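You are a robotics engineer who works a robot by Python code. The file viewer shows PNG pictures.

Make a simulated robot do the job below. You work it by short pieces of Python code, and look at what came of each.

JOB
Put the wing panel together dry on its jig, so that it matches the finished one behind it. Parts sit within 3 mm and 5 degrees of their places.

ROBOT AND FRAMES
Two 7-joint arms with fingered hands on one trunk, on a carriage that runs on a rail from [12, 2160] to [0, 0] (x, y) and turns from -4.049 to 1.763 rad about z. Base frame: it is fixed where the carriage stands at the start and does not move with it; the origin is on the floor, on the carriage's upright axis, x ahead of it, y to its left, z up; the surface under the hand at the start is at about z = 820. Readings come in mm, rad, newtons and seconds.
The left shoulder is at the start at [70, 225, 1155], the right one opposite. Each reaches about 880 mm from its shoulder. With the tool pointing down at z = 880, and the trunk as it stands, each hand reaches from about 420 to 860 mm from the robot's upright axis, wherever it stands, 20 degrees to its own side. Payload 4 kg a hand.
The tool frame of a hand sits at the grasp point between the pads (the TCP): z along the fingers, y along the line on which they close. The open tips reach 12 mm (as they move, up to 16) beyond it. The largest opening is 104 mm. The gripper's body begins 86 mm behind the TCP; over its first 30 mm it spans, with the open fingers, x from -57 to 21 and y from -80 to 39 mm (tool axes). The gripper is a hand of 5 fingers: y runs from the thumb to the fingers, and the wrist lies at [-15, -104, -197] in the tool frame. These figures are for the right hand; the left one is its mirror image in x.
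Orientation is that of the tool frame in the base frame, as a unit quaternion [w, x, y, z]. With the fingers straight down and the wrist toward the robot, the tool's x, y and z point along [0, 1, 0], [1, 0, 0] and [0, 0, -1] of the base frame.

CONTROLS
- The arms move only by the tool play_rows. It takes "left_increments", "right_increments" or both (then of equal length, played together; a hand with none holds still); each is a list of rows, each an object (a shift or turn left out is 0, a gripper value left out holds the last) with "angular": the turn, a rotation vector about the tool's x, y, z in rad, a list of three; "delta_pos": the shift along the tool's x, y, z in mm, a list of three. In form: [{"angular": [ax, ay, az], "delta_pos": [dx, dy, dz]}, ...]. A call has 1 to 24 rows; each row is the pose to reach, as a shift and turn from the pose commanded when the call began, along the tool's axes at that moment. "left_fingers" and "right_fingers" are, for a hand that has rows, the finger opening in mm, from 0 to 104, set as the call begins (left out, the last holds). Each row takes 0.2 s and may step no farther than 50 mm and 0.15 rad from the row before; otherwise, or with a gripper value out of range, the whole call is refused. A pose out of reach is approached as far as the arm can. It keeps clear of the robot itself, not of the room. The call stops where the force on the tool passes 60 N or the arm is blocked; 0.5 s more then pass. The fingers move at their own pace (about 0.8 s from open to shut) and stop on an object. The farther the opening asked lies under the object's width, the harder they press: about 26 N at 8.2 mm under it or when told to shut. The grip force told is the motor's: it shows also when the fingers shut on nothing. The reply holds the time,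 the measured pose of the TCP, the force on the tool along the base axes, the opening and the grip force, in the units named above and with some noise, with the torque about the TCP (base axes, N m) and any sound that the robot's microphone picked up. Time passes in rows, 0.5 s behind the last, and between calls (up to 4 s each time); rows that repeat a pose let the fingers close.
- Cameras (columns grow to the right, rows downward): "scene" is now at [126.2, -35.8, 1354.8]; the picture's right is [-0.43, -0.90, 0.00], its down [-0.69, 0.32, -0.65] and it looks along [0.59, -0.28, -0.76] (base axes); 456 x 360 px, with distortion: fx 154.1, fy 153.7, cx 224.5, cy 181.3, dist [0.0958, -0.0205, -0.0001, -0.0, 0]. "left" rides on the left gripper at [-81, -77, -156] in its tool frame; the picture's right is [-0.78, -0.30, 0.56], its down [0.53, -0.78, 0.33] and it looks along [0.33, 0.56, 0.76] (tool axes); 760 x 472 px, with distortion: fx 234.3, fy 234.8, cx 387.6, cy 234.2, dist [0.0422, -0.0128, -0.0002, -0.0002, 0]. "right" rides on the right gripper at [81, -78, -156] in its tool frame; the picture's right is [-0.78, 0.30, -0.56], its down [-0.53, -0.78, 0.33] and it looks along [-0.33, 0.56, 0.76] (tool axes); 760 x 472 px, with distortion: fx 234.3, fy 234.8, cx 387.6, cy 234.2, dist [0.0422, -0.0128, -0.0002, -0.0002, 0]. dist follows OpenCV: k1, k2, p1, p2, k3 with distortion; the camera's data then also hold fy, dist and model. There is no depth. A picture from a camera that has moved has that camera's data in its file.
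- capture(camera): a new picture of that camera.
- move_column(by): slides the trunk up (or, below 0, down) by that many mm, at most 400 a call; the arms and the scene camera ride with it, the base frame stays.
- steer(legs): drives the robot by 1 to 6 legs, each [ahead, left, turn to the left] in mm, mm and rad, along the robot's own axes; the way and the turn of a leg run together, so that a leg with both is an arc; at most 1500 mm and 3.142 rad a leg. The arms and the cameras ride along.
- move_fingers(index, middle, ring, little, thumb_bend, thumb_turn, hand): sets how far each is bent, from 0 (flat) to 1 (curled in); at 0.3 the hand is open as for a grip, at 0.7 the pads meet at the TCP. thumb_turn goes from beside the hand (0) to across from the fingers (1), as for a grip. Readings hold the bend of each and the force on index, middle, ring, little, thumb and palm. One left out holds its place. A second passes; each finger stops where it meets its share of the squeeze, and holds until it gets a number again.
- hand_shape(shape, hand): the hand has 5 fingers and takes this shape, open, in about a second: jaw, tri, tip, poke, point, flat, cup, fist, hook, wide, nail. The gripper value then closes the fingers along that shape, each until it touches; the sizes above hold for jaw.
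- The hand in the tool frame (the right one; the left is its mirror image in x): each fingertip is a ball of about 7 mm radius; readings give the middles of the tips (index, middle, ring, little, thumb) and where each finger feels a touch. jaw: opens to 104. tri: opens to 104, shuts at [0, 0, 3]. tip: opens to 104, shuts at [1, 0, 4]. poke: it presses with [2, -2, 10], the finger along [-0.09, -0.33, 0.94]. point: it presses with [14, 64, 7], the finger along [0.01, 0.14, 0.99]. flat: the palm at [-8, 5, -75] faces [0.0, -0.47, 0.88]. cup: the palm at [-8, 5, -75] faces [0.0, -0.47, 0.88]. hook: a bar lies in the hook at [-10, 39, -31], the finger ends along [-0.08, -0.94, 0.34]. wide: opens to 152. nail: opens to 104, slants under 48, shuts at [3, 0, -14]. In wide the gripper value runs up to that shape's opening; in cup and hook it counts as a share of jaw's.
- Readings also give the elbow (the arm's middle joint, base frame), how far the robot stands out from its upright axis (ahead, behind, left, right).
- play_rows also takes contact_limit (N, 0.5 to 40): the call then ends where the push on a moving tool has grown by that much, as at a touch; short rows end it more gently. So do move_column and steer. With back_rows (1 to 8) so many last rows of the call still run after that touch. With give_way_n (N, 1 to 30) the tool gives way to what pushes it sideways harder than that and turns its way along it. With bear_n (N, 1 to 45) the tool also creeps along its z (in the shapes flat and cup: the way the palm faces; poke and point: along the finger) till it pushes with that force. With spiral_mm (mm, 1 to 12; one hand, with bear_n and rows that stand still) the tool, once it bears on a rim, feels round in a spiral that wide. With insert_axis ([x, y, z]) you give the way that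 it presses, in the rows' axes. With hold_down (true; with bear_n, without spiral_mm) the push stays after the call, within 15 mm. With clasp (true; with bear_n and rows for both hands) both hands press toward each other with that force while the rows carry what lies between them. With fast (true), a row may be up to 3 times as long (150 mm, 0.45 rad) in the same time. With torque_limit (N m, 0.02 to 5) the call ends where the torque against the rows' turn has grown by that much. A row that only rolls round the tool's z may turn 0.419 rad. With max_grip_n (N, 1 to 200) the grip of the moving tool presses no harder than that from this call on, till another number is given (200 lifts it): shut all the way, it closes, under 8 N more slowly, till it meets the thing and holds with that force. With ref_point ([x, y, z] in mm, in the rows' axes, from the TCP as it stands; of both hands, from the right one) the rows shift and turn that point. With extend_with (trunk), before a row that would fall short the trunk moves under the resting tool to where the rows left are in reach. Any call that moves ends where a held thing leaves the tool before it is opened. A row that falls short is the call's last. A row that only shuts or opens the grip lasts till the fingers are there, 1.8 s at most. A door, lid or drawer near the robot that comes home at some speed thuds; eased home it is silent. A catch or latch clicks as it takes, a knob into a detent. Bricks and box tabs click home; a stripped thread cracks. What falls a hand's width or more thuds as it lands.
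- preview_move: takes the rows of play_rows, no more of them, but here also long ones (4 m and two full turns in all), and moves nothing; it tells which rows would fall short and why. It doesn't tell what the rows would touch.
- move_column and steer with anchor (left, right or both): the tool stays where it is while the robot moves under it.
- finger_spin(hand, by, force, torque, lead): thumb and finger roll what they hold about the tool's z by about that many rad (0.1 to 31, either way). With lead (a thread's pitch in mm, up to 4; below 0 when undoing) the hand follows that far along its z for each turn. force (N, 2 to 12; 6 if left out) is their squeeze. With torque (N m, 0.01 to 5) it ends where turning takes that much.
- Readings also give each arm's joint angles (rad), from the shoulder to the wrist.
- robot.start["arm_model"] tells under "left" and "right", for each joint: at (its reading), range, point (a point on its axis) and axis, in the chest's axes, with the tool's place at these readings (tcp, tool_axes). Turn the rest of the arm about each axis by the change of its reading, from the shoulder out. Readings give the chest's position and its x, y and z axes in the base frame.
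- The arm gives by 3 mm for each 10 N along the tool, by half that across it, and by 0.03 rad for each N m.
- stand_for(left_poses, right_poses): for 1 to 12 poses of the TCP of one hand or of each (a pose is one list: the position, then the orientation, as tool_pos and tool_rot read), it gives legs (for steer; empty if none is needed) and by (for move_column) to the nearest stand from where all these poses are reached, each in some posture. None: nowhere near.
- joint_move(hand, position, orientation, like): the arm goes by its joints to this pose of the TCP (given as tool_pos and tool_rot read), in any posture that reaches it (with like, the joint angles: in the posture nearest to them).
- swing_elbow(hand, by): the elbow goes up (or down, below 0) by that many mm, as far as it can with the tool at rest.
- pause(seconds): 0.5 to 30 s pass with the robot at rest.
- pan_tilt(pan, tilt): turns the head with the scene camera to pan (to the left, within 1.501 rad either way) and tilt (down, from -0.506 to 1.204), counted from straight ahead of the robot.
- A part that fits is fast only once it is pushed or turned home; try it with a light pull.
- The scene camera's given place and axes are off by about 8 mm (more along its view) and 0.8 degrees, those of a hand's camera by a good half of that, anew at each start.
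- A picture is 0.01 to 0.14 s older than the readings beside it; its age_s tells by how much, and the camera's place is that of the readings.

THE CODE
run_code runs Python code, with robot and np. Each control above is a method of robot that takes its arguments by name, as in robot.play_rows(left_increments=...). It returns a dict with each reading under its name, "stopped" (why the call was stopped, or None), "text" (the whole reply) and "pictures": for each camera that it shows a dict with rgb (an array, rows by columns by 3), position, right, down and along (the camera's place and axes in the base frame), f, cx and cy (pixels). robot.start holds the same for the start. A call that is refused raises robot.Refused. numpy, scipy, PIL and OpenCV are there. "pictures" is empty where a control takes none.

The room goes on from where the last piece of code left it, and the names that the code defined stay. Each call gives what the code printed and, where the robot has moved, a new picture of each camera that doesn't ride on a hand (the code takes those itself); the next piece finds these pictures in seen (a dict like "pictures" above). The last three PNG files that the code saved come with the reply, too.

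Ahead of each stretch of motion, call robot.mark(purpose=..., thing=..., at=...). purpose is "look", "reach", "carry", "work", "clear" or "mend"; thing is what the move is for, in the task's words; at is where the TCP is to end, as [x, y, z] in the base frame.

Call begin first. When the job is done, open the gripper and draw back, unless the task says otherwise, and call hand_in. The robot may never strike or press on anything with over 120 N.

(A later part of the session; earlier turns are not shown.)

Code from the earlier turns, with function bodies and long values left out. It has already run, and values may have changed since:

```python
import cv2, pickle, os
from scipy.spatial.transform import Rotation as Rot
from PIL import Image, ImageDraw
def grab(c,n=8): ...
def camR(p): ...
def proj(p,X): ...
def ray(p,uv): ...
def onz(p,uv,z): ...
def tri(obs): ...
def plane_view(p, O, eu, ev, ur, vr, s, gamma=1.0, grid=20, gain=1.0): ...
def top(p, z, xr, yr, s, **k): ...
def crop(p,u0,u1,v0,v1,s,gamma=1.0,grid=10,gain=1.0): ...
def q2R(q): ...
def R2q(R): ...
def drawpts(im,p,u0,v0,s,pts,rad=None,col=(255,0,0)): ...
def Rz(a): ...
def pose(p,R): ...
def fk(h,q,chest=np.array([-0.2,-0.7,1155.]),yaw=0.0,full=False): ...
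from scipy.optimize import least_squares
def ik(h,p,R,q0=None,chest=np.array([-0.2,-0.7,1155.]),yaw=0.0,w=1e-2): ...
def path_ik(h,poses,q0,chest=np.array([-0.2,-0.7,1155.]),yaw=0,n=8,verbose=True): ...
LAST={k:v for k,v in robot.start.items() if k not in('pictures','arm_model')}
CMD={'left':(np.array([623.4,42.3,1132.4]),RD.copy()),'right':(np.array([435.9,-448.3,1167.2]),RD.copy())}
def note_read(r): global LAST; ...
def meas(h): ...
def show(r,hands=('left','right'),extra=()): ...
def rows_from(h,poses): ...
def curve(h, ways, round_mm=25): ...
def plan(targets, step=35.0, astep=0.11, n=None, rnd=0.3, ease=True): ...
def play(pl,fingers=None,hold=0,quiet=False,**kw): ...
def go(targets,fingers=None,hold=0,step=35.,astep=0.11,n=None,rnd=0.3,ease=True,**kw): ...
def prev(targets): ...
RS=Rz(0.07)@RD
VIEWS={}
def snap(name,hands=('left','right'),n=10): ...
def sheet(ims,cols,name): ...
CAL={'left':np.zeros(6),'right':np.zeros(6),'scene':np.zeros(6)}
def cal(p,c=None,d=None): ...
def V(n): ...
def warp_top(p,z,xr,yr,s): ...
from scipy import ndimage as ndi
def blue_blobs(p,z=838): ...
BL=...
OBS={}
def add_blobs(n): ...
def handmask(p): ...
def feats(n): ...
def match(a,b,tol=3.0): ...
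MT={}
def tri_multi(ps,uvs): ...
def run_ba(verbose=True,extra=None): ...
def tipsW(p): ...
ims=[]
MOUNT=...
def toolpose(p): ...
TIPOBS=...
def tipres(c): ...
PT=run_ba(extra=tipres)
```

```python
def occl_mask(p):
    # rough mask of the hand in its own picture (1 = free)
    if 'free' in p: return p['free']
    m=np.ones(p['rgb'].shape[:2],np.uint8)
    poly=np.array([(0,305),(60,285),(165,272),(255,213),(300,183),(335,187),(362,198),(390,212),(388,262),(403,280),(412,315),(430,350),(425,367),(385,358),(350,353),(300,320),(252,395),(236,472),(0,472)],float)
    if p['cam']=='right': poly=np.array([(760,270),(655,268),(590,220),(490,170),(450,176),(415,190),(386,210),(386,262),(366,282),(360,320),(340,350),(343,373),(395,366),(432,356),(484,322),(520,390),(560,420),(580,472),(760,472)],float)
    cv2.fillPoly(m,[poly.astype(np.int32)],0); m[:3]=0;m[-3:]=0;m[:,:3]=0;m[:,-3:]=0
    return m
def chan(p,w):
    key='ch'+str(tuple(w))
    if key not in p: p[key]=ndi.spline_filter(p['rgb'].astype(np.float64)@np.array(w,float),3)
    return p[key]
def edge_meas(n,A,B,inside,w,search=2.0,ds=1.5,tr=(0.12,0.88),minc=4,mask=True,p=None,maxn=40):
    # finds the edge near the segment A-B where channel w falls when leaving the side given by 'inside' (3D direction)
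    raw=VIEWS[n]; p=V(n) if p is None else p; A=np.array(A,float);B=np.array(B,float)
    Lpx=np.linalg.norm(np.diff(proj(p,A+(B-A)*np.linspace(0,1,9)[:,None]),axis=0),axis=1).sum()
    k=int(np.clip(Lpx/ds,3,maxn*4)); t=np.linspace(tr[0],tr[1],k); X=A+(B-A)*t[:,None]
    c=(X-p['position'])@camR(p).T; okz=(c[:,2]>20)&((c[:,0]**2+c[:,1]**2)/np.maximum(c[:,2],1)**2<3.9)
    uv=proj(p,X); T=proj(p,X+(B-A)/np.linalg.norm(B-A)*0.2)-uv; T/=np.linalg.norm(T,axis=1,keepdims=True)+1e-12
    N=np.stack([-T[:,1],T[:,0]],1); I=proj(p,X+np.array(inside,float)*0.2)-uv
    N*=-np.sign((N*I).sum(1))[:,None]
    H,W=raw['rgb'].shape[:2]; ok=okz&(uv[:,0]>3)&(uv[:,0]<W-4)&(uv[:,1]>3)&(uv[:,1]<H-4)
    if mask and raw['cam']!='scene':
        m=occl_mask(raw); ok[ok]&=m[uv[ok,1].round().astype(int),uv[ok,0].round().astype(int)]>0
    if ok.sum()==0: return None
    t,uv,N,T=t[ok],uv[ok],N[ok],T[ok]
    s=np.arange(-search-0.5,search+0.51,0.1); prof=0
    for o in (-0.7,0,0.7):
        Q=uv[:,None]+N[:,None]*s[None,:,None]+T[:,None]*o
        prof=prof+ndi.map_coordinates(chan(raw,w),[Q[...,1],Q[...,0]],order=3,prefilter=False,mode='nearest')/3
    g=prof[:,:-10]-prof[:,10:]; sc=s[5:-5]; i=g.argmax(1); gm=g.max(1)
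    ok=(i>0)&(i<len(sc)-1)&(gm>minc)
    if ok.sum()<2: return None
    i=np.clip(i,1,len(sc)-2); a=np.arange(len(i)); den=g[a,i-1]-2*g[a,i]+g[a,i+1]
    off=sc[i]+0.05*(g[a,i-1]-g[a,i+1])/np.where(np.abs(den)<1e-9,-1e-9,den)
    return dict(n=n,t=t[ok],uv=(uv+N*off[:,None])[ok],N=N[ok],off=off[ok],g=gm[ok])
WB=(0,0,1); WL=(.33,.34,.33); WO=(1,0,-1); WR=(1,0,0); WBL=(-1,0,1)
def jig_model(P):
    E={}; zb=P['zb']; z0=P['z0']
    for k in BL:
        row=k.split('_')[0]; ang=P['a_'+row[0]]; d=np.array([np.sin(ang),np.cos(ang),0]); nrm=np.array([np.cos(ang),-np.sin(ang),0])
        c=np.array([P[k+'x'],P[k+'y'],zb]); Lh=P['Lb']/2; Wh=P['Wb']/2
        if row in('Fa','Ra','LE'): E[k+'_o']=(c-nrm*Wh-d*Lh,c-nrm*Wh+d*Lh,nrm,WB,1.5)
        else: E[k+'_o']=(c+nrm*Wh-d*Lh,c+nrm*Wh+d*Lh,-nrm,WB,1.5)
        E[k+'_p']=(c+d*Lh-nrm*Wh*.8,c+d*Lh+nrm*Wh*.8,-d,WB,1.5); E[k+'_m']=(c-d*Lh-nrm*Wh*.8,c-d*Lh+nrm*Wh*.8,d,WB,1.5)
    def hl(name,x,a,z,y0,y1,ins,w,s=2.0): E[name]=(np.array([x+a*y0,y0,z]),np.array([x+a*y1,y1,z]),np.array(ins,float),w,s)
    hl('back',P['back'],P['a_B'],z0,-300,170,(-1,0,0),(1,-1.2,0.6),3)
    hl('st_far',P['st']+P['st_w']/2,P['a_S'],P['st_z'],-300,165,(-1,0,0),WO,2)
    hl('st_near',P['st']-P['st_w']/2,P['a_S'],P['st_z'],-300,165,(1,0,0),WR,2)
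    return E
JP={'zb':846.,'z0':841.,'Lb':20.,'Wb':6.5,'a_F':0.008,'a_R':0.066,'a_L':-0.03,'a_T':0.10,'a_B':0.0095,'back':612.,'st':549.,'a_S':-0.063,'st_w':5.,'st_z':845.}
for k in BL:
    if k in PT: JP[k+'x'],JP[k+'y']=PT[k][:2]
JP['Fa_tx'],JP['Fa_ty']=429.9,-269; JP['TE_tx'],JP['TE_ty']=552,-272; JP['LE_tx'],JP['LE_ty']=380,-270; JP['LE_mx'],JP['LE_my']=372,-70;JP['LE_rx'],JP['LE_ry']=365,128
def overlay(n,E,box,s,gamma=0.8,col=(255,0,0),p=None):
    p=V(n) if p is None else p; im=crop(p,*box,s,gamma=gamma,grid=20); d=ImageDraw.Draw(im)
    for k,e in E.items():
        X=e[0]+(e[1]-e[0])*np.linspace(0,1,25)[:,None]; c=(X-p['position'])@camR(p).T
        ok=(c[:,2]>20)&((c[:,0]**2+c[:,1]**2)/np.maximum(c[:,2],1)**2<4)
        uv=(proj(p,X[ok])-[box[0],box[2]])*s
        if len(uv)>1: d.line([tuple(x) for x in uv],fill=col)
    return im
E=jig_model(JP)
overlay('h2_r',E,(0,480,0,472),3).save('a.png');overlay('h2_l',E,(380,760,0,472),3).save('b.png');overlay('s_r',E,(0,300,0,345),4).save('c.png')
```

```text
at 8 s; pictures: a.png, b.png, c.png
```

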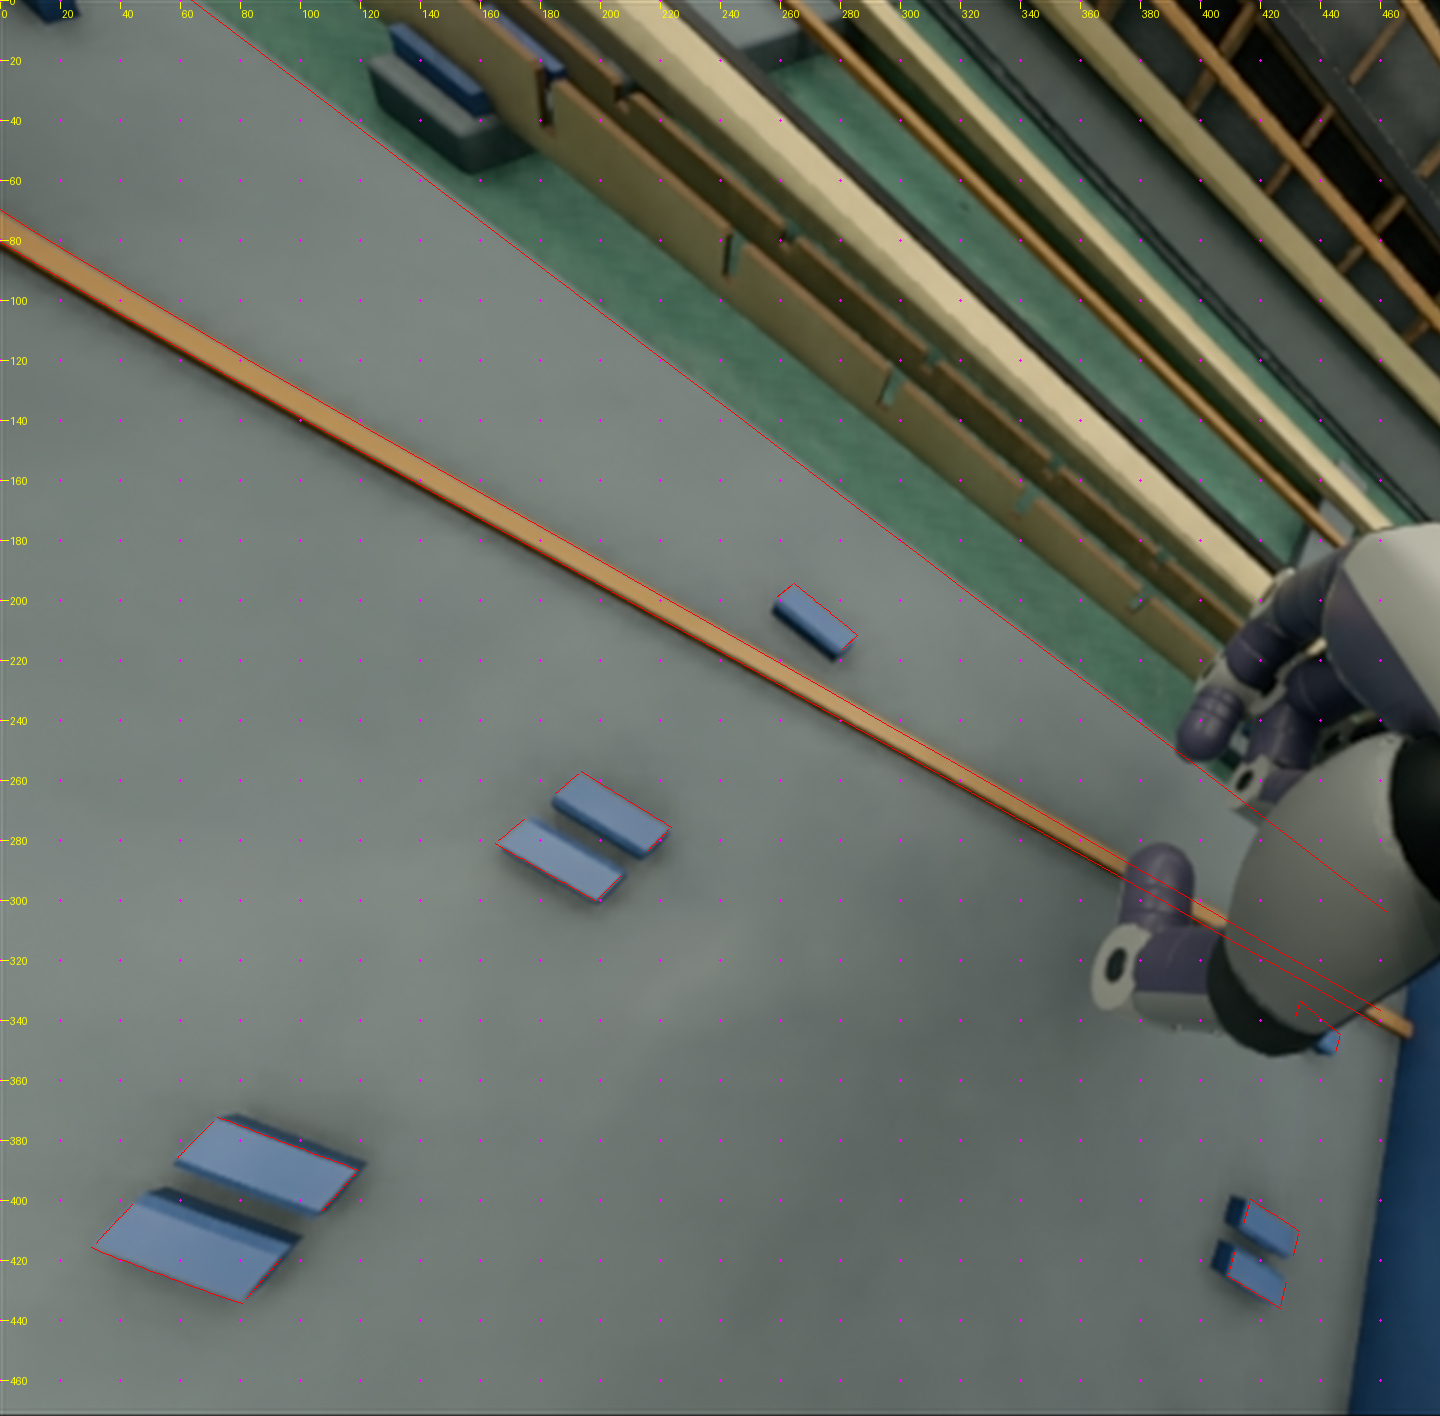

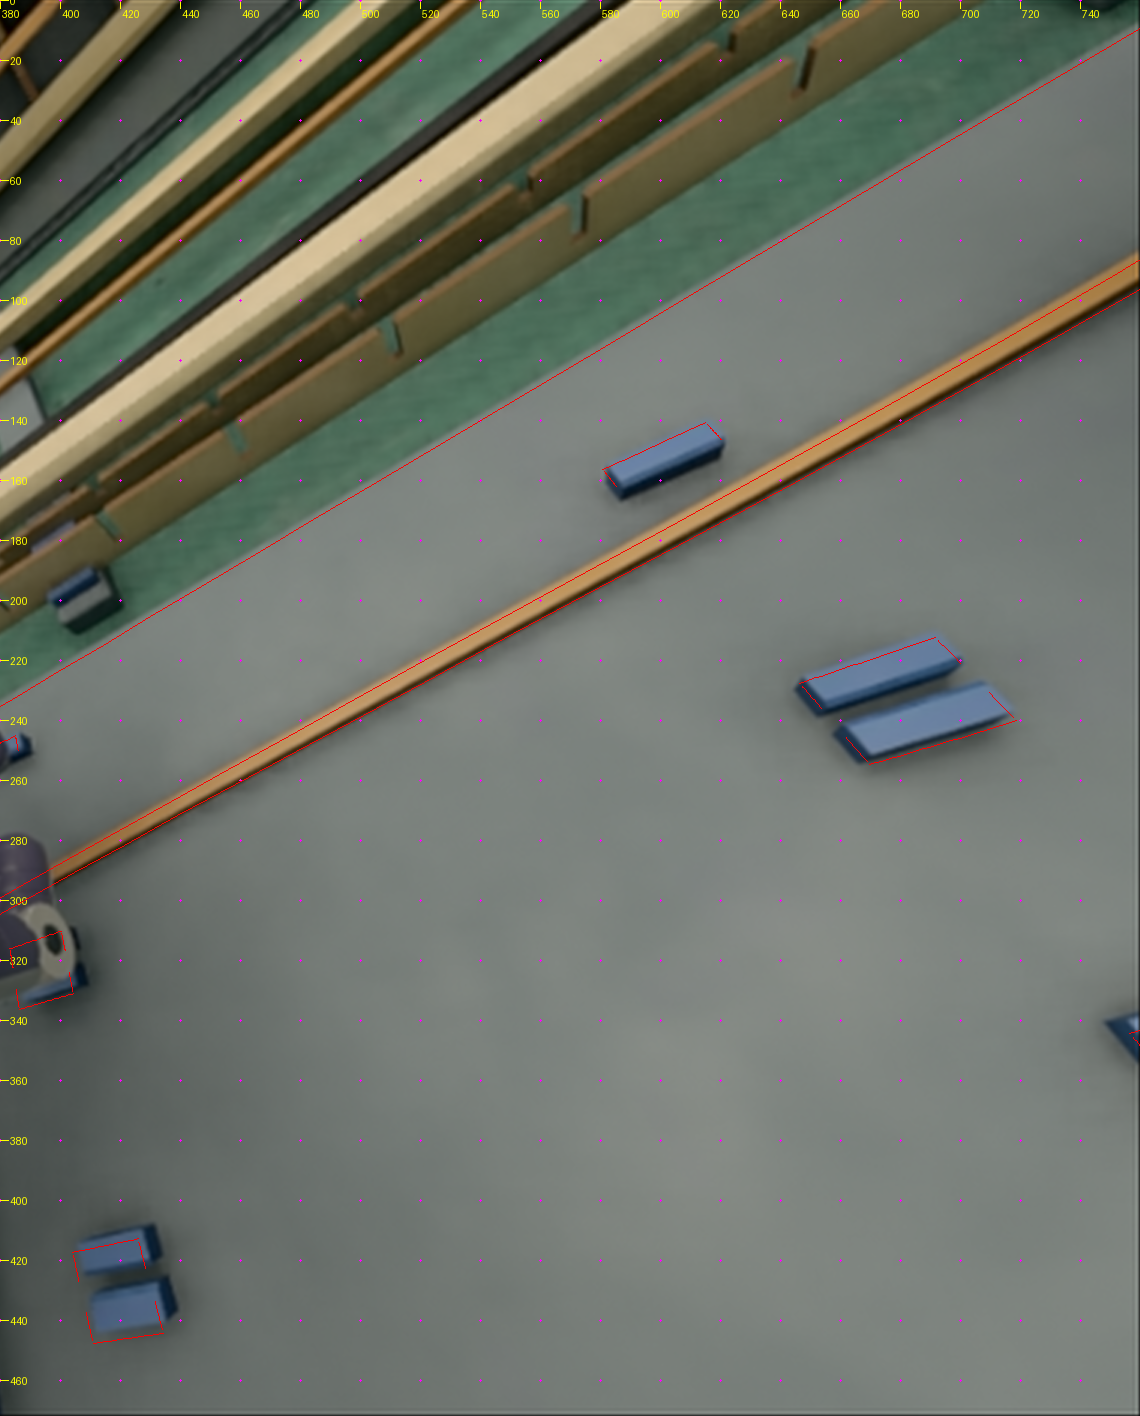

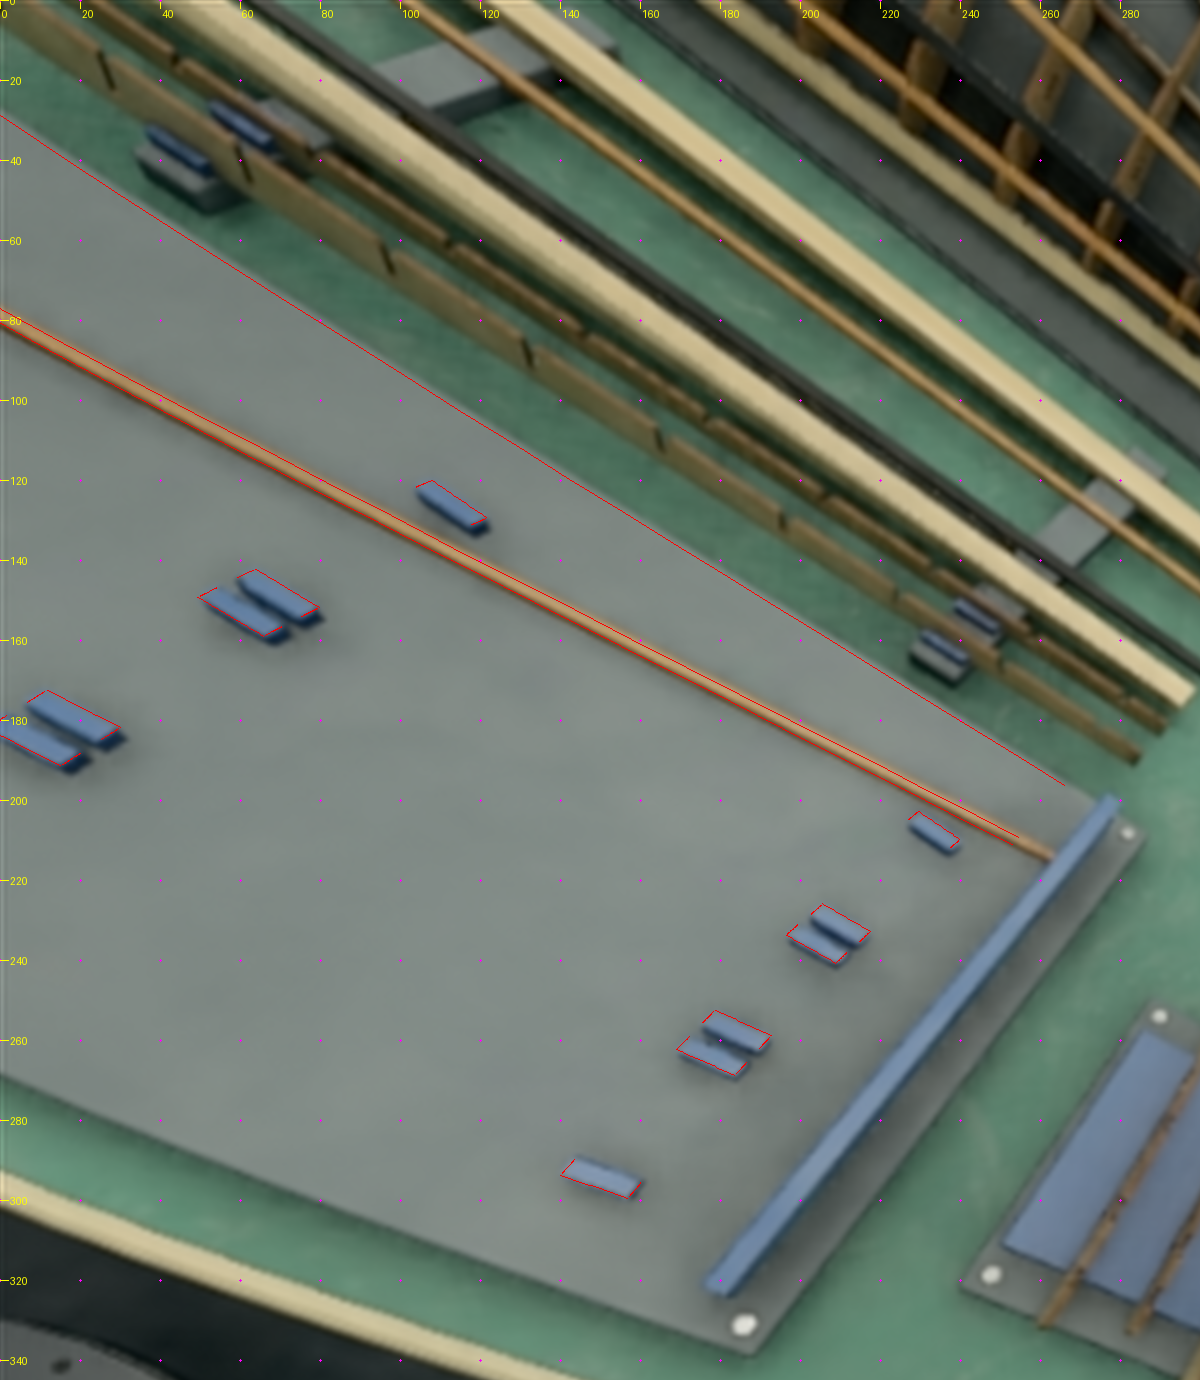

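```python
from scipy.sparse import lil_matrix
def add_sift(pairs,tol=3.0):
    for a,b in pairs:
        if (a,b) in MT and len(MT[a,b]) and f'sift_{a}_{b}_0' in OBS: continue
        MT[a,b]=match(a,b,tol)
        for i,(ua,ub,X) in enumerate(MT[a,b]): OBS[f'sift_{a}_{b}_{i}']={a:ua,b:ub}
        print(a,b,len(MT[a,b]),end='; ')
add_sift([('h1_l','h2_l'),('h1_r','h2_r'),('s_l','h2_l')],4)
TIPOBS+= []
SIG_V=np.array([.7,.7,.7,.001,.001,.001])
def joint_fit(views,model,P,free,meas_scale=1.0,fit_cal=True,use_sift=True,iters=3,extra=None,verbose=True,sigv=None,prior=None):
    sigv=SIG_V if sigv is None else sigv
    for it in range(iters):
        E=model(P); M={n:[] for n in views}
        for n in views:
            p=V(n)
            for k,e in E.items():
                if len(e)>5 and e[5] is not None and n not in e[5]: continue
                m=edge_meas(n,e[0],e[1],e[2],e[3],e[4]*(meas_scale if it==0 else 1),p=p)
                if m: m['k']=k; M[n].append(m)
        sp=[(a,b) for (a,b) in MT if a in views and b in views and len(MT[a,b])] if use_sift else []
        SP={ab:(np.array([m[0] for m in MT[ab]]),np.array([m[1] for m in MT[ab]])) for ab in sp}
        CM={}
        for n in views:
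            if M[n]: CM[n]=([m['k'] for m in M[n]],np.concatenate([np.full(len(m['t']),i) for i,m in enumerate(M[n])]),np.concatenate([m['t'] for m in M[n]]),np.concatenate([m['uv'] for m in M[n]]),np.concatenate([m['N'] for m in M[n]]),np.concatenate([np.full(len(m['t']),1/0.25/np.sqrt(max(1,len(m['t'])/6))) for m in M[n]]))
        def unpack(x):
            c={'left':x[:6],'right':x[6:12]} if fit_cal else CAL; o=12 if fit_cal else 0
            dv={n:x[o+6*i:o+6*i+6] for i,n in enumerate(views)}; o+=6*len(views)
            Q=dict(P); Q.update(zip(free,x[o:])); return c,dv,Q
        def f(x,parts=False):
            c,dv,Q=unpack(x); E=model(Q); res={}; pv={n:cal(VIEWS[n],c[VIEWS[n]['cam']],dv[n]) for n in views}
            for n,(ks,ii,t,uv,N,w) in CM.items():
                A=np.array([E[k][0] for k in ks]);B=np.array([E[k][1] for k in ks]); X=A[ii]+(B-A)[ii]*t[:,None]
                res['e_'+n]=((proj(pv[n],X)-uv)*N).sum(1)*w
            for (a,b),(ua,ub) in SP.items():
                va=ray(pv[a],ua);vb=ray(pv[b],ub); bl=pv[b]['position']-pv[a]['position']; bl/=np.linalg.norm(bl)
                na=np.cross(bl,va);nb=np.cross(bl,vb)
                res['s_'+a+b]=(na*vb).sum(1)/np.sqrt((na**2).sum(1)+(nb**2).sum(1))*300/0.3
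            for n in views:
                res['v_'+n]=dv[n]/sigv
            if fit_cal:
                sg=np.array([3,3,7,.008,.008,.008]); res['c']=np.r_[c['left']/sg,c['right']/sg]
                r=[]
                for n,i,uv in TIPOBS:
                    p=VIEWS[n]; t,R=toolpose(p); r.append((proj(cal(p,c[p['cam']],np.zeros(6)),t+R@p['tips'][i])-uv)/0.7)
                res['tips']=np.concatenate(r)
            if prior: res['p']=np.array([(Q[k]-v[0])/v[1] for k,v in prior.items()])
            res['reg']=np.array([(Q[k]-P[k])*(10 if k.startswith('a_') else 0.05) for k in free])
            if extra: res['x']=extra(c,dv,Q)
            return res if parts else np.concatenate(list(res.values()))
        x0=np.r_[(np.r_[CAL['left'],CAL['right']] if fit_cal else []),np.concatenate([VIEWS[n].get('dv',np.zeros(6)) for n in views]),[P[k] for k in free]]
        s=least_squares(f,x0,loss='soft_l1',x_scale='jac',max_nfev=12)
        c,dv,Q=unpack(s.x)
        if fit_cal: CAL['left']=c['left'].copy();CAL['right']=c['right'].copy()
        for n in views: VIEWS[n]['dv']=dv[n].copy()
        P.update(Q)
    res=f(s.x,True)
    try: sd=np.sqrt(np.diag(np.linalg.inv(s.jac.T@s.jac)))
    except Exception: sd=np.zeros(len(s.x))
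    if verbose:
        if fit_cal: print('CAL',CAL['left'].round(4),CAL['right'].round(4),'\n sd',sd[:12].round(4)); print('tips',(res['tips']*.7).round(1))
        for n in views:
            if n in CM: print(n,'dv',dv[n][:3].round(2),(dv[n][3:]*1000).round(1),'n',len(CM[n][2]),'med px',np.median(np.abs(res['e_'+n]/CM[n][5])).round(2))
        print({k:(round(float(P[k]),4 if k.startswith('a_') else 2),round(float(e),4 if k.startswith('a_') else 2)) for k,e in zip(free,sd[len(sd)-len(free):])})
    return M
np.set_printoptions(suppress=True,linewidth=200)
VS=['s_l','s_r','h1_l','h1_r','h2_l','h2_r']
freeJ=[k for k in JP if not k.startswith(('LE_r','LE_m')) and k!='a_L']
M=joint_fit(VS,jig_model,JP,freeJ,meas_scale=2.2,iters=4)
```

```text
h1_l h2_l 172; h1_r h2_r 75; s_l h2_l 38; CAL [ 0.2195  0.1381 -7.3373  0.0112 -0.0051  0.0023] [ 0.1227  4.8511  5.4446  0.0039 -0.0045 -0.0039] 
 sd [0.5847 0.4946 1.201  0.0018 0.002  0.002  0.5185 0.5526 1.23   0.002  0.0014 0.0018]
tips [ 0.5 -0.2 -0.6  0.7  0.   0.2  0.7 -0.2  0.2 -0.4 -0.2 -0.4  0.2  0.3]
s_l dv [-0.05 -0.06  1.17] [-0.5  1.2  0.3] n 643 med px 0.06
s_r dv [0.28 0.31 0.19] [-1.  -0.4  0.6] n 599 med px 0.07
h1_l dv [ 0.08 -1.23  0.05] [-0.2 -0.2 -0.5] n 620 med px 0.07
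h1_r dv [-0.52  0.09  0.23] [ 0.6  0.2 -1.5] n 635 med px 0.05
h2_l dv [-0.57  0.37 -1.27] [ 0.9 -0.4  0.2] n 518 med px 0.04
h2_r dv [-0.04  0.11 -0.4 ] [0.5 0.2 0.2] n 567 med px 0.05
{'zb': (843.37, 1.33), 'z0': (834.69, 1.37), 'Lb': (20.05, 0.05), 'Wb': (-2.35, 3.99), 'a_F': (0.0089, 0.004), 'a_R': (0.0658, 0.0045), 'a_T': (0.1031, 0.0079), 'a_B': (0.0088, 0.0023), 'back': (618.29, 0.97), 'st': (552.62, 0.88), 'a_S': (-0.0675, 0.0023), 'st_w': (4.94, 0.06), 'st_z': (839.69, 1.36), 'Fa_rx': (430.72, 2.15), 'Fa_ry': (128.09, 0.82), 'Fb_rx': (450.8, 2.19), 'Fb_ry': (127.97, 0.81), 'Fa_mx': (428.73, 2.12), 'Fa_my': (-71.09, 0.66), 'Fb_mx': (448.93, 2.18), 'Fb_my': (-71.31, 0.63), 'Fb_tx': (447.05, 2.26), 'Fb_ty': (-270.6, 0.76), 'Ra_rx': (508.33, 2.16), 'Ra_ry': (127.94, 0.79), 'Rb_rx': (528.27, 2.2), 'Rb_ry': (126.66, 0.78), 'Ra_mx': (494.86, 2.13), 'Ra_my': (-71.05, 0.59), 'Rb_mx': (514.99, 2.19), 'Rb_my': (-72.37, 0.57), 'Ra_tx': (481.62, 2.19), 'Ra_ty': (-270.19, 0.73), 'Rb_tx': (501.67, 2.27), 'Rb_ty': (-271.35, 0.72), 'TE_rx': (599.02, 2.24), 'TE_ry': (123.54, 0.8), 'TE_mx': (578.65, 2.22), 'TE_my': (-75.39, 0.55), 'Fa_tx': (427.07, 2.19), 'Fa_ty': (-270.23, 0.79), 'TE_tx': (558.37, 2.3), 'TE_ty': (-274.61, 0.71), 'LE_tx': (377.79, 2.18), 'LE_ty': (-270.86, 0.87)}
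at 8 s; pictures: none, as the robot has not moved
```

```python
JP['Wb']=6.5
for k in BL:
    row=k.split('_')[0]; JP[k+'x']+= (1 if row in('Fa','Ra','LE') else -1)*(6.5+2.35)/2
freeJ=[k for k in freeJ if k!='Wb']
M=joint_fit(VS,jig_model,JP,freeJ,iters=2,verbose=False)
print({k:round(float(v),3) for k,v in JP.items()})
def stx(y): return JP['st']+JP['a_S']*y
pl_=[stx(100)-0.3,100,836]; pr_=[stx(-172)+0.3,-172,836]
robot.mark(purpose='reach',thing='stringer lying on the jig',at=[pl_[0],100,828])
r=go({'left':[(pl_,RS)],'right':[(pr_,RS)]},fingers={'left':16,'right':16},step=20)
r=go({'left':[(np.array(pl_)-[0,0,14],RS)],'right':[(np.array(pr_)-[0,0,14],RS)]},n=10,ease=False,contact_limit=3)
print(r['text'])
snap('g1')
sheet([crop(VIEWS['g1_l'],320,470,200,350,5,gamma=0.7),crop(VIEWS['g1_r'],300,450,200,350,5,gamma=0.7)],2,'a.png')
```

```text
{'zb': 843.698, 'z0': 834.797, 'Lb': 20.06, 'Wb': 6.5, 'a_F': 0.011, 'a_R': 0.066, 'a_L': -0.03, 'a_T': 0.104, 'a_B': 0.01, 'back': 618.018, 'st': 552.374, 'a_S': -0.067, 'st_w': 4.936, 'st_z': 839.93, 'Fa_rx': 435.037, 'Fa_ry': 128.128, 'Fb_rx': 446.272, 'Fb_ry': 128.115, 'Fa_mx': 432.876, 'Fa_my': -71.017, 'Fb_mx': 444.242, 'Fb_my': -71.123, 'Fb_tx': 442.264, 'Fb_ty': -270.313, 'Ra_rx': 512.621, 'Ra_ry': 127.583, 'Rb_rx': 523.717, 'Rb_ry': 126.856, 'Ra_mx': 499.01, 'Ra_my': -71.249, 'Rb_mx': 510.294, 'Rb_my': -72.006, 'Ra_tx': 485.659, 'Ra_ty': -270.229, 'Rb_tx': 496.849, 'Rb_ty': -270.794, 'TE_rx': 594.4, 'TE_ry': 123.893, 'TE_mx': 573.883, 'TE_my': -74.884, 'Fa_tx': 431.142, 'Fa_ty': -270.202, 'TE_tx': 553.479, 'TE_ty': -274.054, 'LE_tx': 381.879, 'LE_ty': -270.535, 'LE_mx': 376.425, 'LE_my': -70.0, 'LE_rx': 369.425, 'LE_ry': 128.0}
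t 9.4 stopped: None
  left [545.8, 100.1, 833.9] rot [ 0.001 -0.004  0.072] F [0.8, -1.1, 0.1] T [0.08, 0.02, -0.03] gap 15.5 grip 0.0 ff [0.0, 0.0, 0.1, 0.0, 0.0, 0.0]
  right [563.1, -171.4, 835.7] rot [-0.001  0.004  0.068] F [0.6, 0.3, -0.3] T [0.0, -0.01, -0.01] gap 16.5 grip 0.1 ff [0.1, 0.0, 0.1, 0.0, 0.0, 0.0]
  * left joints allow a turn about the tool's z of [4.014, -1.745]
  * right joints allow a turn about the tool's z of [0.873, -3.665]
t 11.7 stopped: stopped in row 9 (left hand): the force on the tool changed by as much as was asked; the commanded pose now lies on the row's line, as far along as the tool got
  left [546.4, 100.3, 828.2] rot [ 0.001 -0.004  0.072] F [-0.6, -1.3, 0.8] T [0.01, -0.05, 0.02] gap 15.7 grip 0.0 ff [0.4, 0.0, 0.0, 0.0, 0.0, 0.0]
  right [565.8, -172.0, 827.7] rot [0.    0.003 0.068] F [-0.2, -0.7, 1.0] T [-0.01, -0.04, -0.02] gap 16.5 grip 0.0 ff [1.5, 0.0, 0.0, 0.1, 0.1, 0.1]
  * left_touch [[-6.5, 10.9, -6.5], None, None, None, None]
  * right_touch [[5.9, 14.4, -7.5], None, None, None, None]
  * left joints allow a turn about the tool's z of [4.014, -1.745]
  * right joints allow a turn about the tool's z of [2.094, -3.665]
  * stopped in row 9 (left hand) the force on the tool changed by as much as was asked; the commanded pose now lies on the row's line, as far along as the tool got
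clock: 11.7
left_tool_pos: [546.4, 100.3, 828.2]
left_tool_rot: [0.001, 0.681, 0.732, 0.002]
left_ft_force: [-0.6, -1.3, 0.8]
left_torque: [0.01, -0.05, 0.02]
left_finger_gap: 15.7
left_grip_force: 0.0
left_shape: nail
left_bend: [0.73, 0.93, 0.95, 0.96, 0.5, 1.0]
left_finger forces: [0.4, 0.0, 0.0, 0.0, 0.0, 0.0]
left_fingertips: [[-2.9, 15.6, -14.1], [9.3, -3.8, -47.6], [24.8, -7.5, -55.3], [38.1, -7.9, -60.9], [-2.6, -16.0, -15.2]]
left_touch: [[-6.5, 10.9, -6.5], -, -, -, -]
left_joint angles: [0.948, 0.592, -1.23, 1.927, 0.461, -1.51, 1.258]
left_elbow: [309.1, 400.7, 989.1]
right_tool_pos: [565.8, -172.0, 827.7]
right_tool_rot: [-0.001, 0.683, 0.731, -0.001]
right_ft_force: [-0.2, -0.7, 1.0]
right_torque: [-0.01, -0.04, -0.02]
right_finger_gap: 16.5
right_grip_force: 0.0
right_shape: nail
right_bend: [0.73, 0.93, 0.95, 0.96, 0.5, 1.0]
right_finger forces: [1.5, 0.0, 0.0, 0.1, 0.1, 0.1]
right_fingertips: [[3.2, 15.2, -14.3], [-8.6, -3.7, -46.8], [-24.6, -7.0, -55.8], [-35.8, -8.4, -62.1], [2.5, -16.1, -14.5]]
right_touch: [[5.9, 14.4, -7.5], -, -, -, -]
right_joint angles: [0.684, 0.681, -0.836, 1.909, 0.503, -1.384, 0.808]
right_elbow: [252.1, -425.8, 952.8]
left joints allow a turn about the tool's z of: [4.014, -1.745]
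right joints allow a turn about the tool's z of: [2.094, -3.665]
trunk travel left (down, up): [-651.0, 289.0]
robot x, y, heading: [-1.9, -2.9, -0.0]
stands out: [622.0, 228.0, 2381.0, 506.0]
chest position: [-1.1, -0.3, 1155.6]
chest axes: [[1.0, 0.0, 0.0004], [0.0, 1.0, 0.0], [-0.0004, 0.0, 1.0]]
head pan, tilt: [-0.442, 0.864]
stopped in row 9 (left hand): the force on the tool changed by as much as was asked; the commanded pose now lies on the row's line, as far along as the tool got
g1 left cam in tool [ -80.4  -77.3 -154.4] cam-cmd [ -80.8  -77.7 -154. ] [0.6783 0.6765 2.5075]
g1 right cam in tool [  82.4  -79.2 -155. ] cam-cmd [  82.6  -78.6 -155.2] [ 0.6734 -0.6697 -2.5098]
at 12 s; pictures: scene, a.png
```

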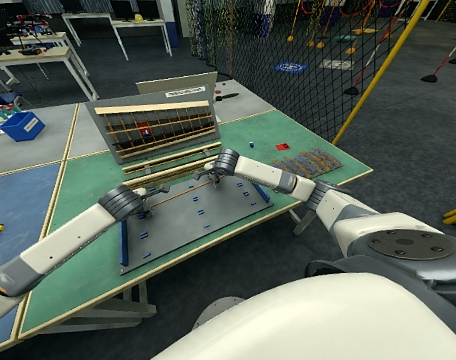

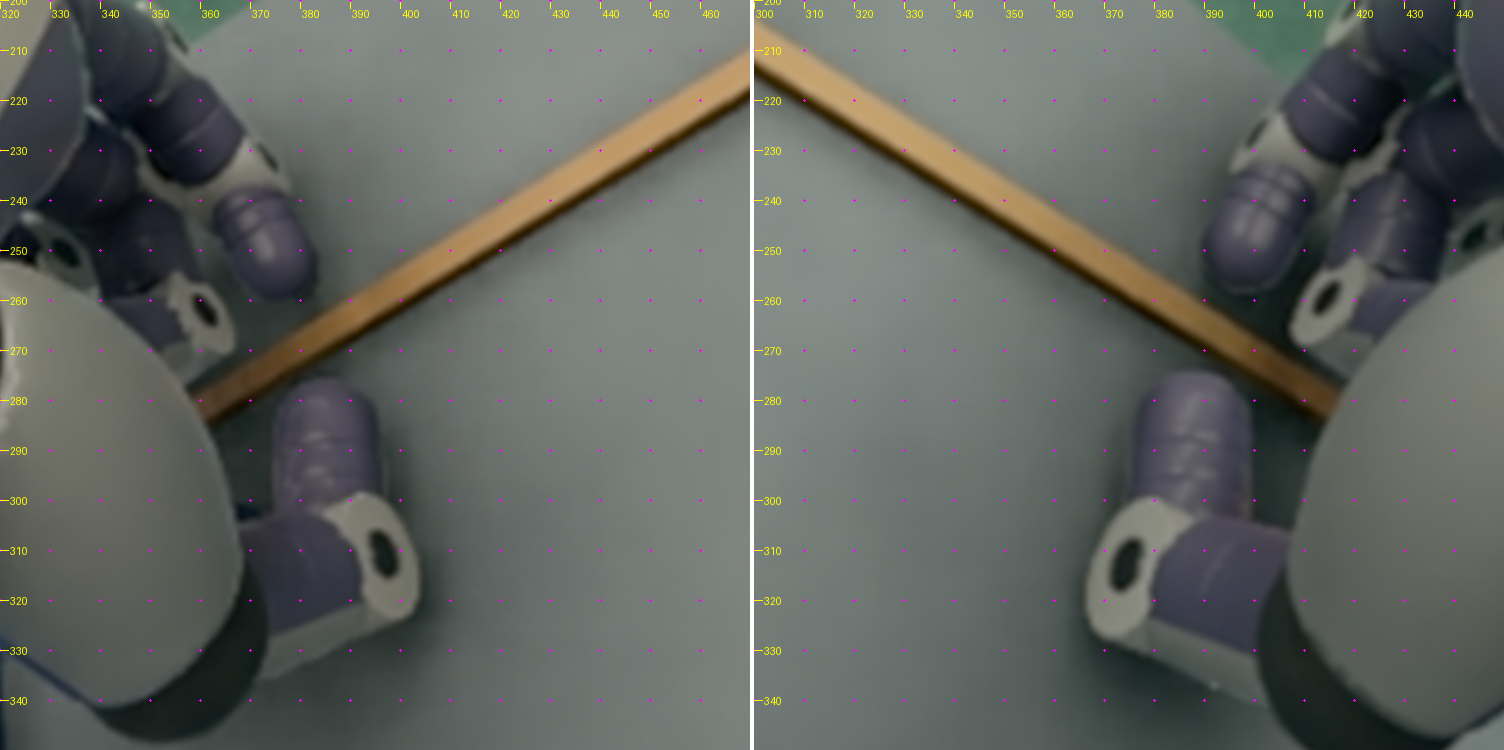

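```python
def play(pl,fingers=None,hold=0,quiet=False,**kw):
    pl={h:list(v)+[v[-1]]*hold for h,v in pl.items()}
    N=len(next(iter(pl.values()))); r=None
    for i0 in range(0,N,24):
        args={h+'_increments':rows_from(h,v[i0:i0+24]) for h,v in pl.items()}
        if fingers and i0==0:
            for h,g in fingers.items(): args[h+'_fingers']=float(g)
        r=note_read(robot.play_rows(**args,**kw))
        for h,v in pl.items():
            seg=v[i0:i0+24]
            if r['stopped']:
                m=meas(h)[0]; P=[CMD[h]]+seg; best=(1e9,None)
                for a,b in zip(P[:-1],P[1:]):
                    d=np.array(b[0])-a[0]; f=np.clip((m-a[0])@d/max(d@d,1e-9),0,1); q=a[0]+d*f; e=np.linalg.norm(q-m)
                    if e<best[0]: best=(e,(q,b[1] if f>0.5 else a[1]))
                CMD[h]=best[1] if best[0]<3 else (m,best[1][1])
            else:
                CMD[h]=(np.array(seg[-1][0],float),seg[-1][1])
                if 'bear_n' in kw:
                    ax=CMD[h][1][:,2] if 'insert_axis' not in kw else CMD[h][1]@np.array(kw['insert_axis'],float)
                    CMD[h]=(CMD[h][0]+ax*((meas(h)[0]-CMD[h][0])@ax),CMD[h][1])
        if r['stopped']: break
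    if not quiet: show(r,list(pl))
    return r
def show(r,hands=('left','right'),extra=()):
    print('t',r.get('clock'),'stopped:',r['stopped'])
    for h in hands:
        if h+'_tool_pos' in r:
            print(' ',h,r[h+'_tool_pos'],'cmd',CMD[h][0].round(1),'rot',np.round(Rot.from_matrix(q2R(r[h+'_tool_rot'])@CMD[h][1].T).as_rotvec(),3),'F',r[h+'_ft_force'],'T',r.get(h+'_torque'),'gap',r[h+'_finger_gap'],'grip',r[h+'_grip_force'],'ff',r.get(h+'_finger forces'))
    known=set(robot.start.keys())
    for k in r:
        if (k not in known or k in extra) and 'joints allow' not in k and not k.startswith('stopped in'): print('  *',k,r[k])
def still(hs,n=1): return {h:[CMD[h]]*n for h in hs}
def rel(hs,d): return {h:[(CMD[h][0]+np.array(d,float),CMD[h][1])] for h in hs}
BOTH=('left','right')
CMD['left']=(np.array([pl_[0],100,828.]),RS); CMD['right']=(np.array([pr_[0],-172,827.9]),RS)
robot.mark(purpose='carry',thing='stringer lying on the jig',at=[pl_[0],100,880])
r=play(still(BOTH,4),fingers={'left':0,'right':0},max_grip_n=5,bear_n=3)
r=go(rel(BOTH,[0,0,48]),n=6,ease=False)
snap('g2')
sheet([crop(VIEWS['g2_l'],320,470,200,350,5,gamma=0.7),crop(VIEWS['g2_r'],300,450,200,350,5,gamma=0.7)],2,'a.png')
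print(LAST['left_fingertips'],LAST['right_fingertips'])
```

```text
t 13.6 stopped: None
  left [546.7, 100.2, 827.7] cmd [545.4 100.  827.7] rot [ 0.    -0.006  0.002] F [0.9, 0.5, 3.8] T [-0.04, -0.01, -0.03] gap 2.3 grip 4.7 ff [6.7, 0.0, 0.0, 0.1, 3.9, 0.1]
  right [564.6, -173.2, 826.6] cmd [ 564.1 -172.   826.6] rot [ 0.     0.    -0.002] F [1.4, 0.5, 3.8] T [0.0, -0.02, 0.02] gap 2.2 grip 5.4 ff [5.2, 0.0, 0.0, 0.1, 3.1, 0.0]
  * left_mean force [0.94, 0.38, 2.85]
  * left_touch [[-2.6, 4.1, -8.9], None, None, None, [-0.7, -5.7, -11.3]]
  * right_mean force [0.49, 0.0, 2.19]
  * right_touch [[2.5, 2.5, -9.0], None, None, None, [1.2, -4.9, -11.5]]
t 15.3 stopped: None
  left [546.2, 100.9, 875.8] cmd [545.4 100.  875.7] rot [ 0.002 -0.004  0.002] F [0.5, -0.8, 0.5] T [-0.02, -0.05, -0.01] gap 1.5 grip 5.1 ff [2.8, 0.0, 0.0, 0.1, 3.0, 0.0]
  right [564.1, -172.2, 873.1] cmd [ 564.1 -172.   874.6] rot [ 0.001  0.001 -0.002] F [-0.3, 1.3, 0.5] T [-0.03, 0.01, 0.0] gap 1.5 grip 4.9 ff [3.5, 0.0, 0.1, 0.1, 3.6, 0.0]
  * left_touch [[0.3, -0.4, -9.2], None, None, None, [-0.6, -4.7, -9.0]]
  * right_touch [[-0.5, -0.1, -8.3], None, None, None, [-1.2, -4.8, -9.0]]
g2 left cam in tool [ -81.5  -78.8 -153.8] cam-cmd [ -81.   -78.5 -153.5] [0.6791 0.6757 2.5073]
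g2 right cam in tool [  82.   -77.2 -156.6] cam-cmd [  81.8  -76.9 -155.3] [ 0.6723 -0.6696 -2.5096]
[[-3.7, 6.0, -14.0], [8.0, -3.5, -56.8], [24.3, -5.8, -64.3], [37.2, -6.4, -68.9], [-2.5, -10.0, -16.8]] [[4.4, 5.9, -13.9], [-9.6, -2.7, -57.2], [-25.0, -6.1, -63.5], [-37.1, -5.7, -68.9], [3.2, -11.0, -15.5]]
at 15 s; pictures: scene, a.png
```

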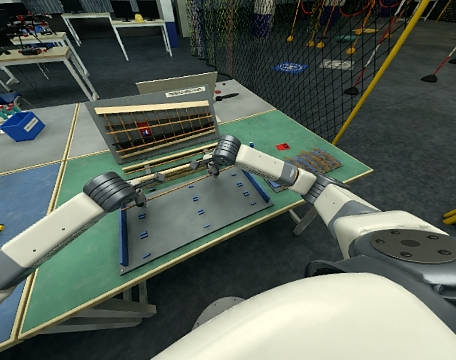

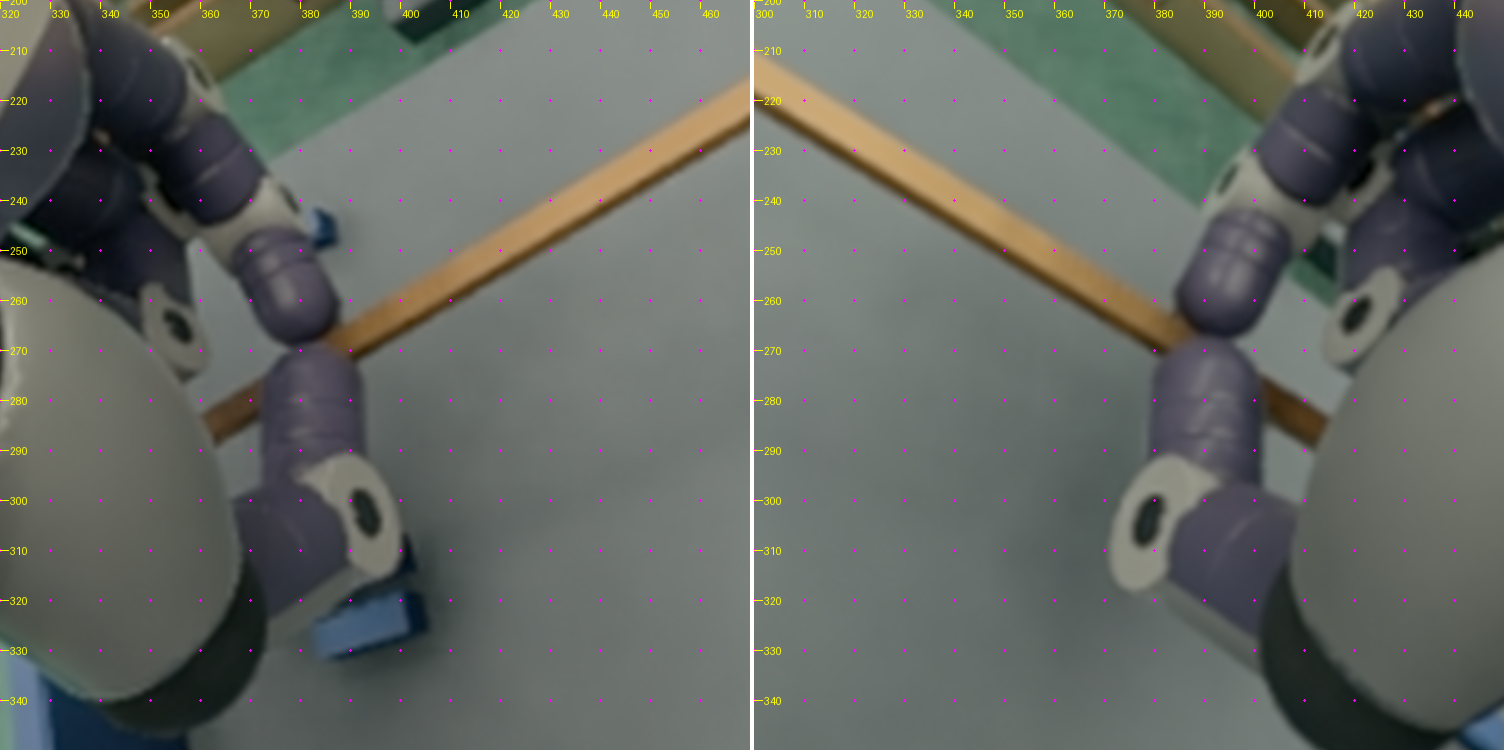

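```python
def jig_only(P):
    E=jig_model(P)
    for k in('st_far','st_near'): E[k]=E[k]+(set(VS+['g1_l','g1_r']),)
    return E
def locate(n,model=None,P=None,scale=2.5,verbose=True):
    model=jig_only if model is None else model; P=JP if P is None else P
    return joint_fit([n],model,P,[],meas_scale=scale,fit_cal=False,use_sift=False,iters=3,verbose=verbose,sigv=np.array([.8,.8,.8,.001,.001,.001]))
for n in ['g1_l','g1_r','g2_l','g2_r']: locate(n)
top(V('s_l'),840,(620,860),(230,-350),2.7,gamma=0.8).save('a.png')
top(V('h1_l'),840,(620,860),(230,-350),2.7,gamma=0.8).save('b.png')
ims=[plane_view(V(n),[648,0,0],[0.01,1,0],[0,0,1],(200,-330),(875,822),3,gamma=0.7,grid=10 ) for n in ['h1_l','h1_r','h2_l','h2_r','s_r']]
sheet(ims,1,'c.png')
```

```text
g1_l dv [-0.16  0.28 -2.5 ] [ 1.3  0.9 -0.9] n 489 med px 0.07
{}
g1_r dv [ 0.03  1.   -0.5 ] [-0.8 -1.6  0.4] n 558 med px 0.08
{}
g2_l dv [-1.2  -0.86 -1.3 ] [-0.1  0.3 -0.9] n 282 med px 0.07
{}
g2_r dv [-0.15  1.13 -0.43] [-0.  -0.7 -0. ] n 365 med px 0.07
{}
at 15 s; pictures: a.png, b.png, c.png
```

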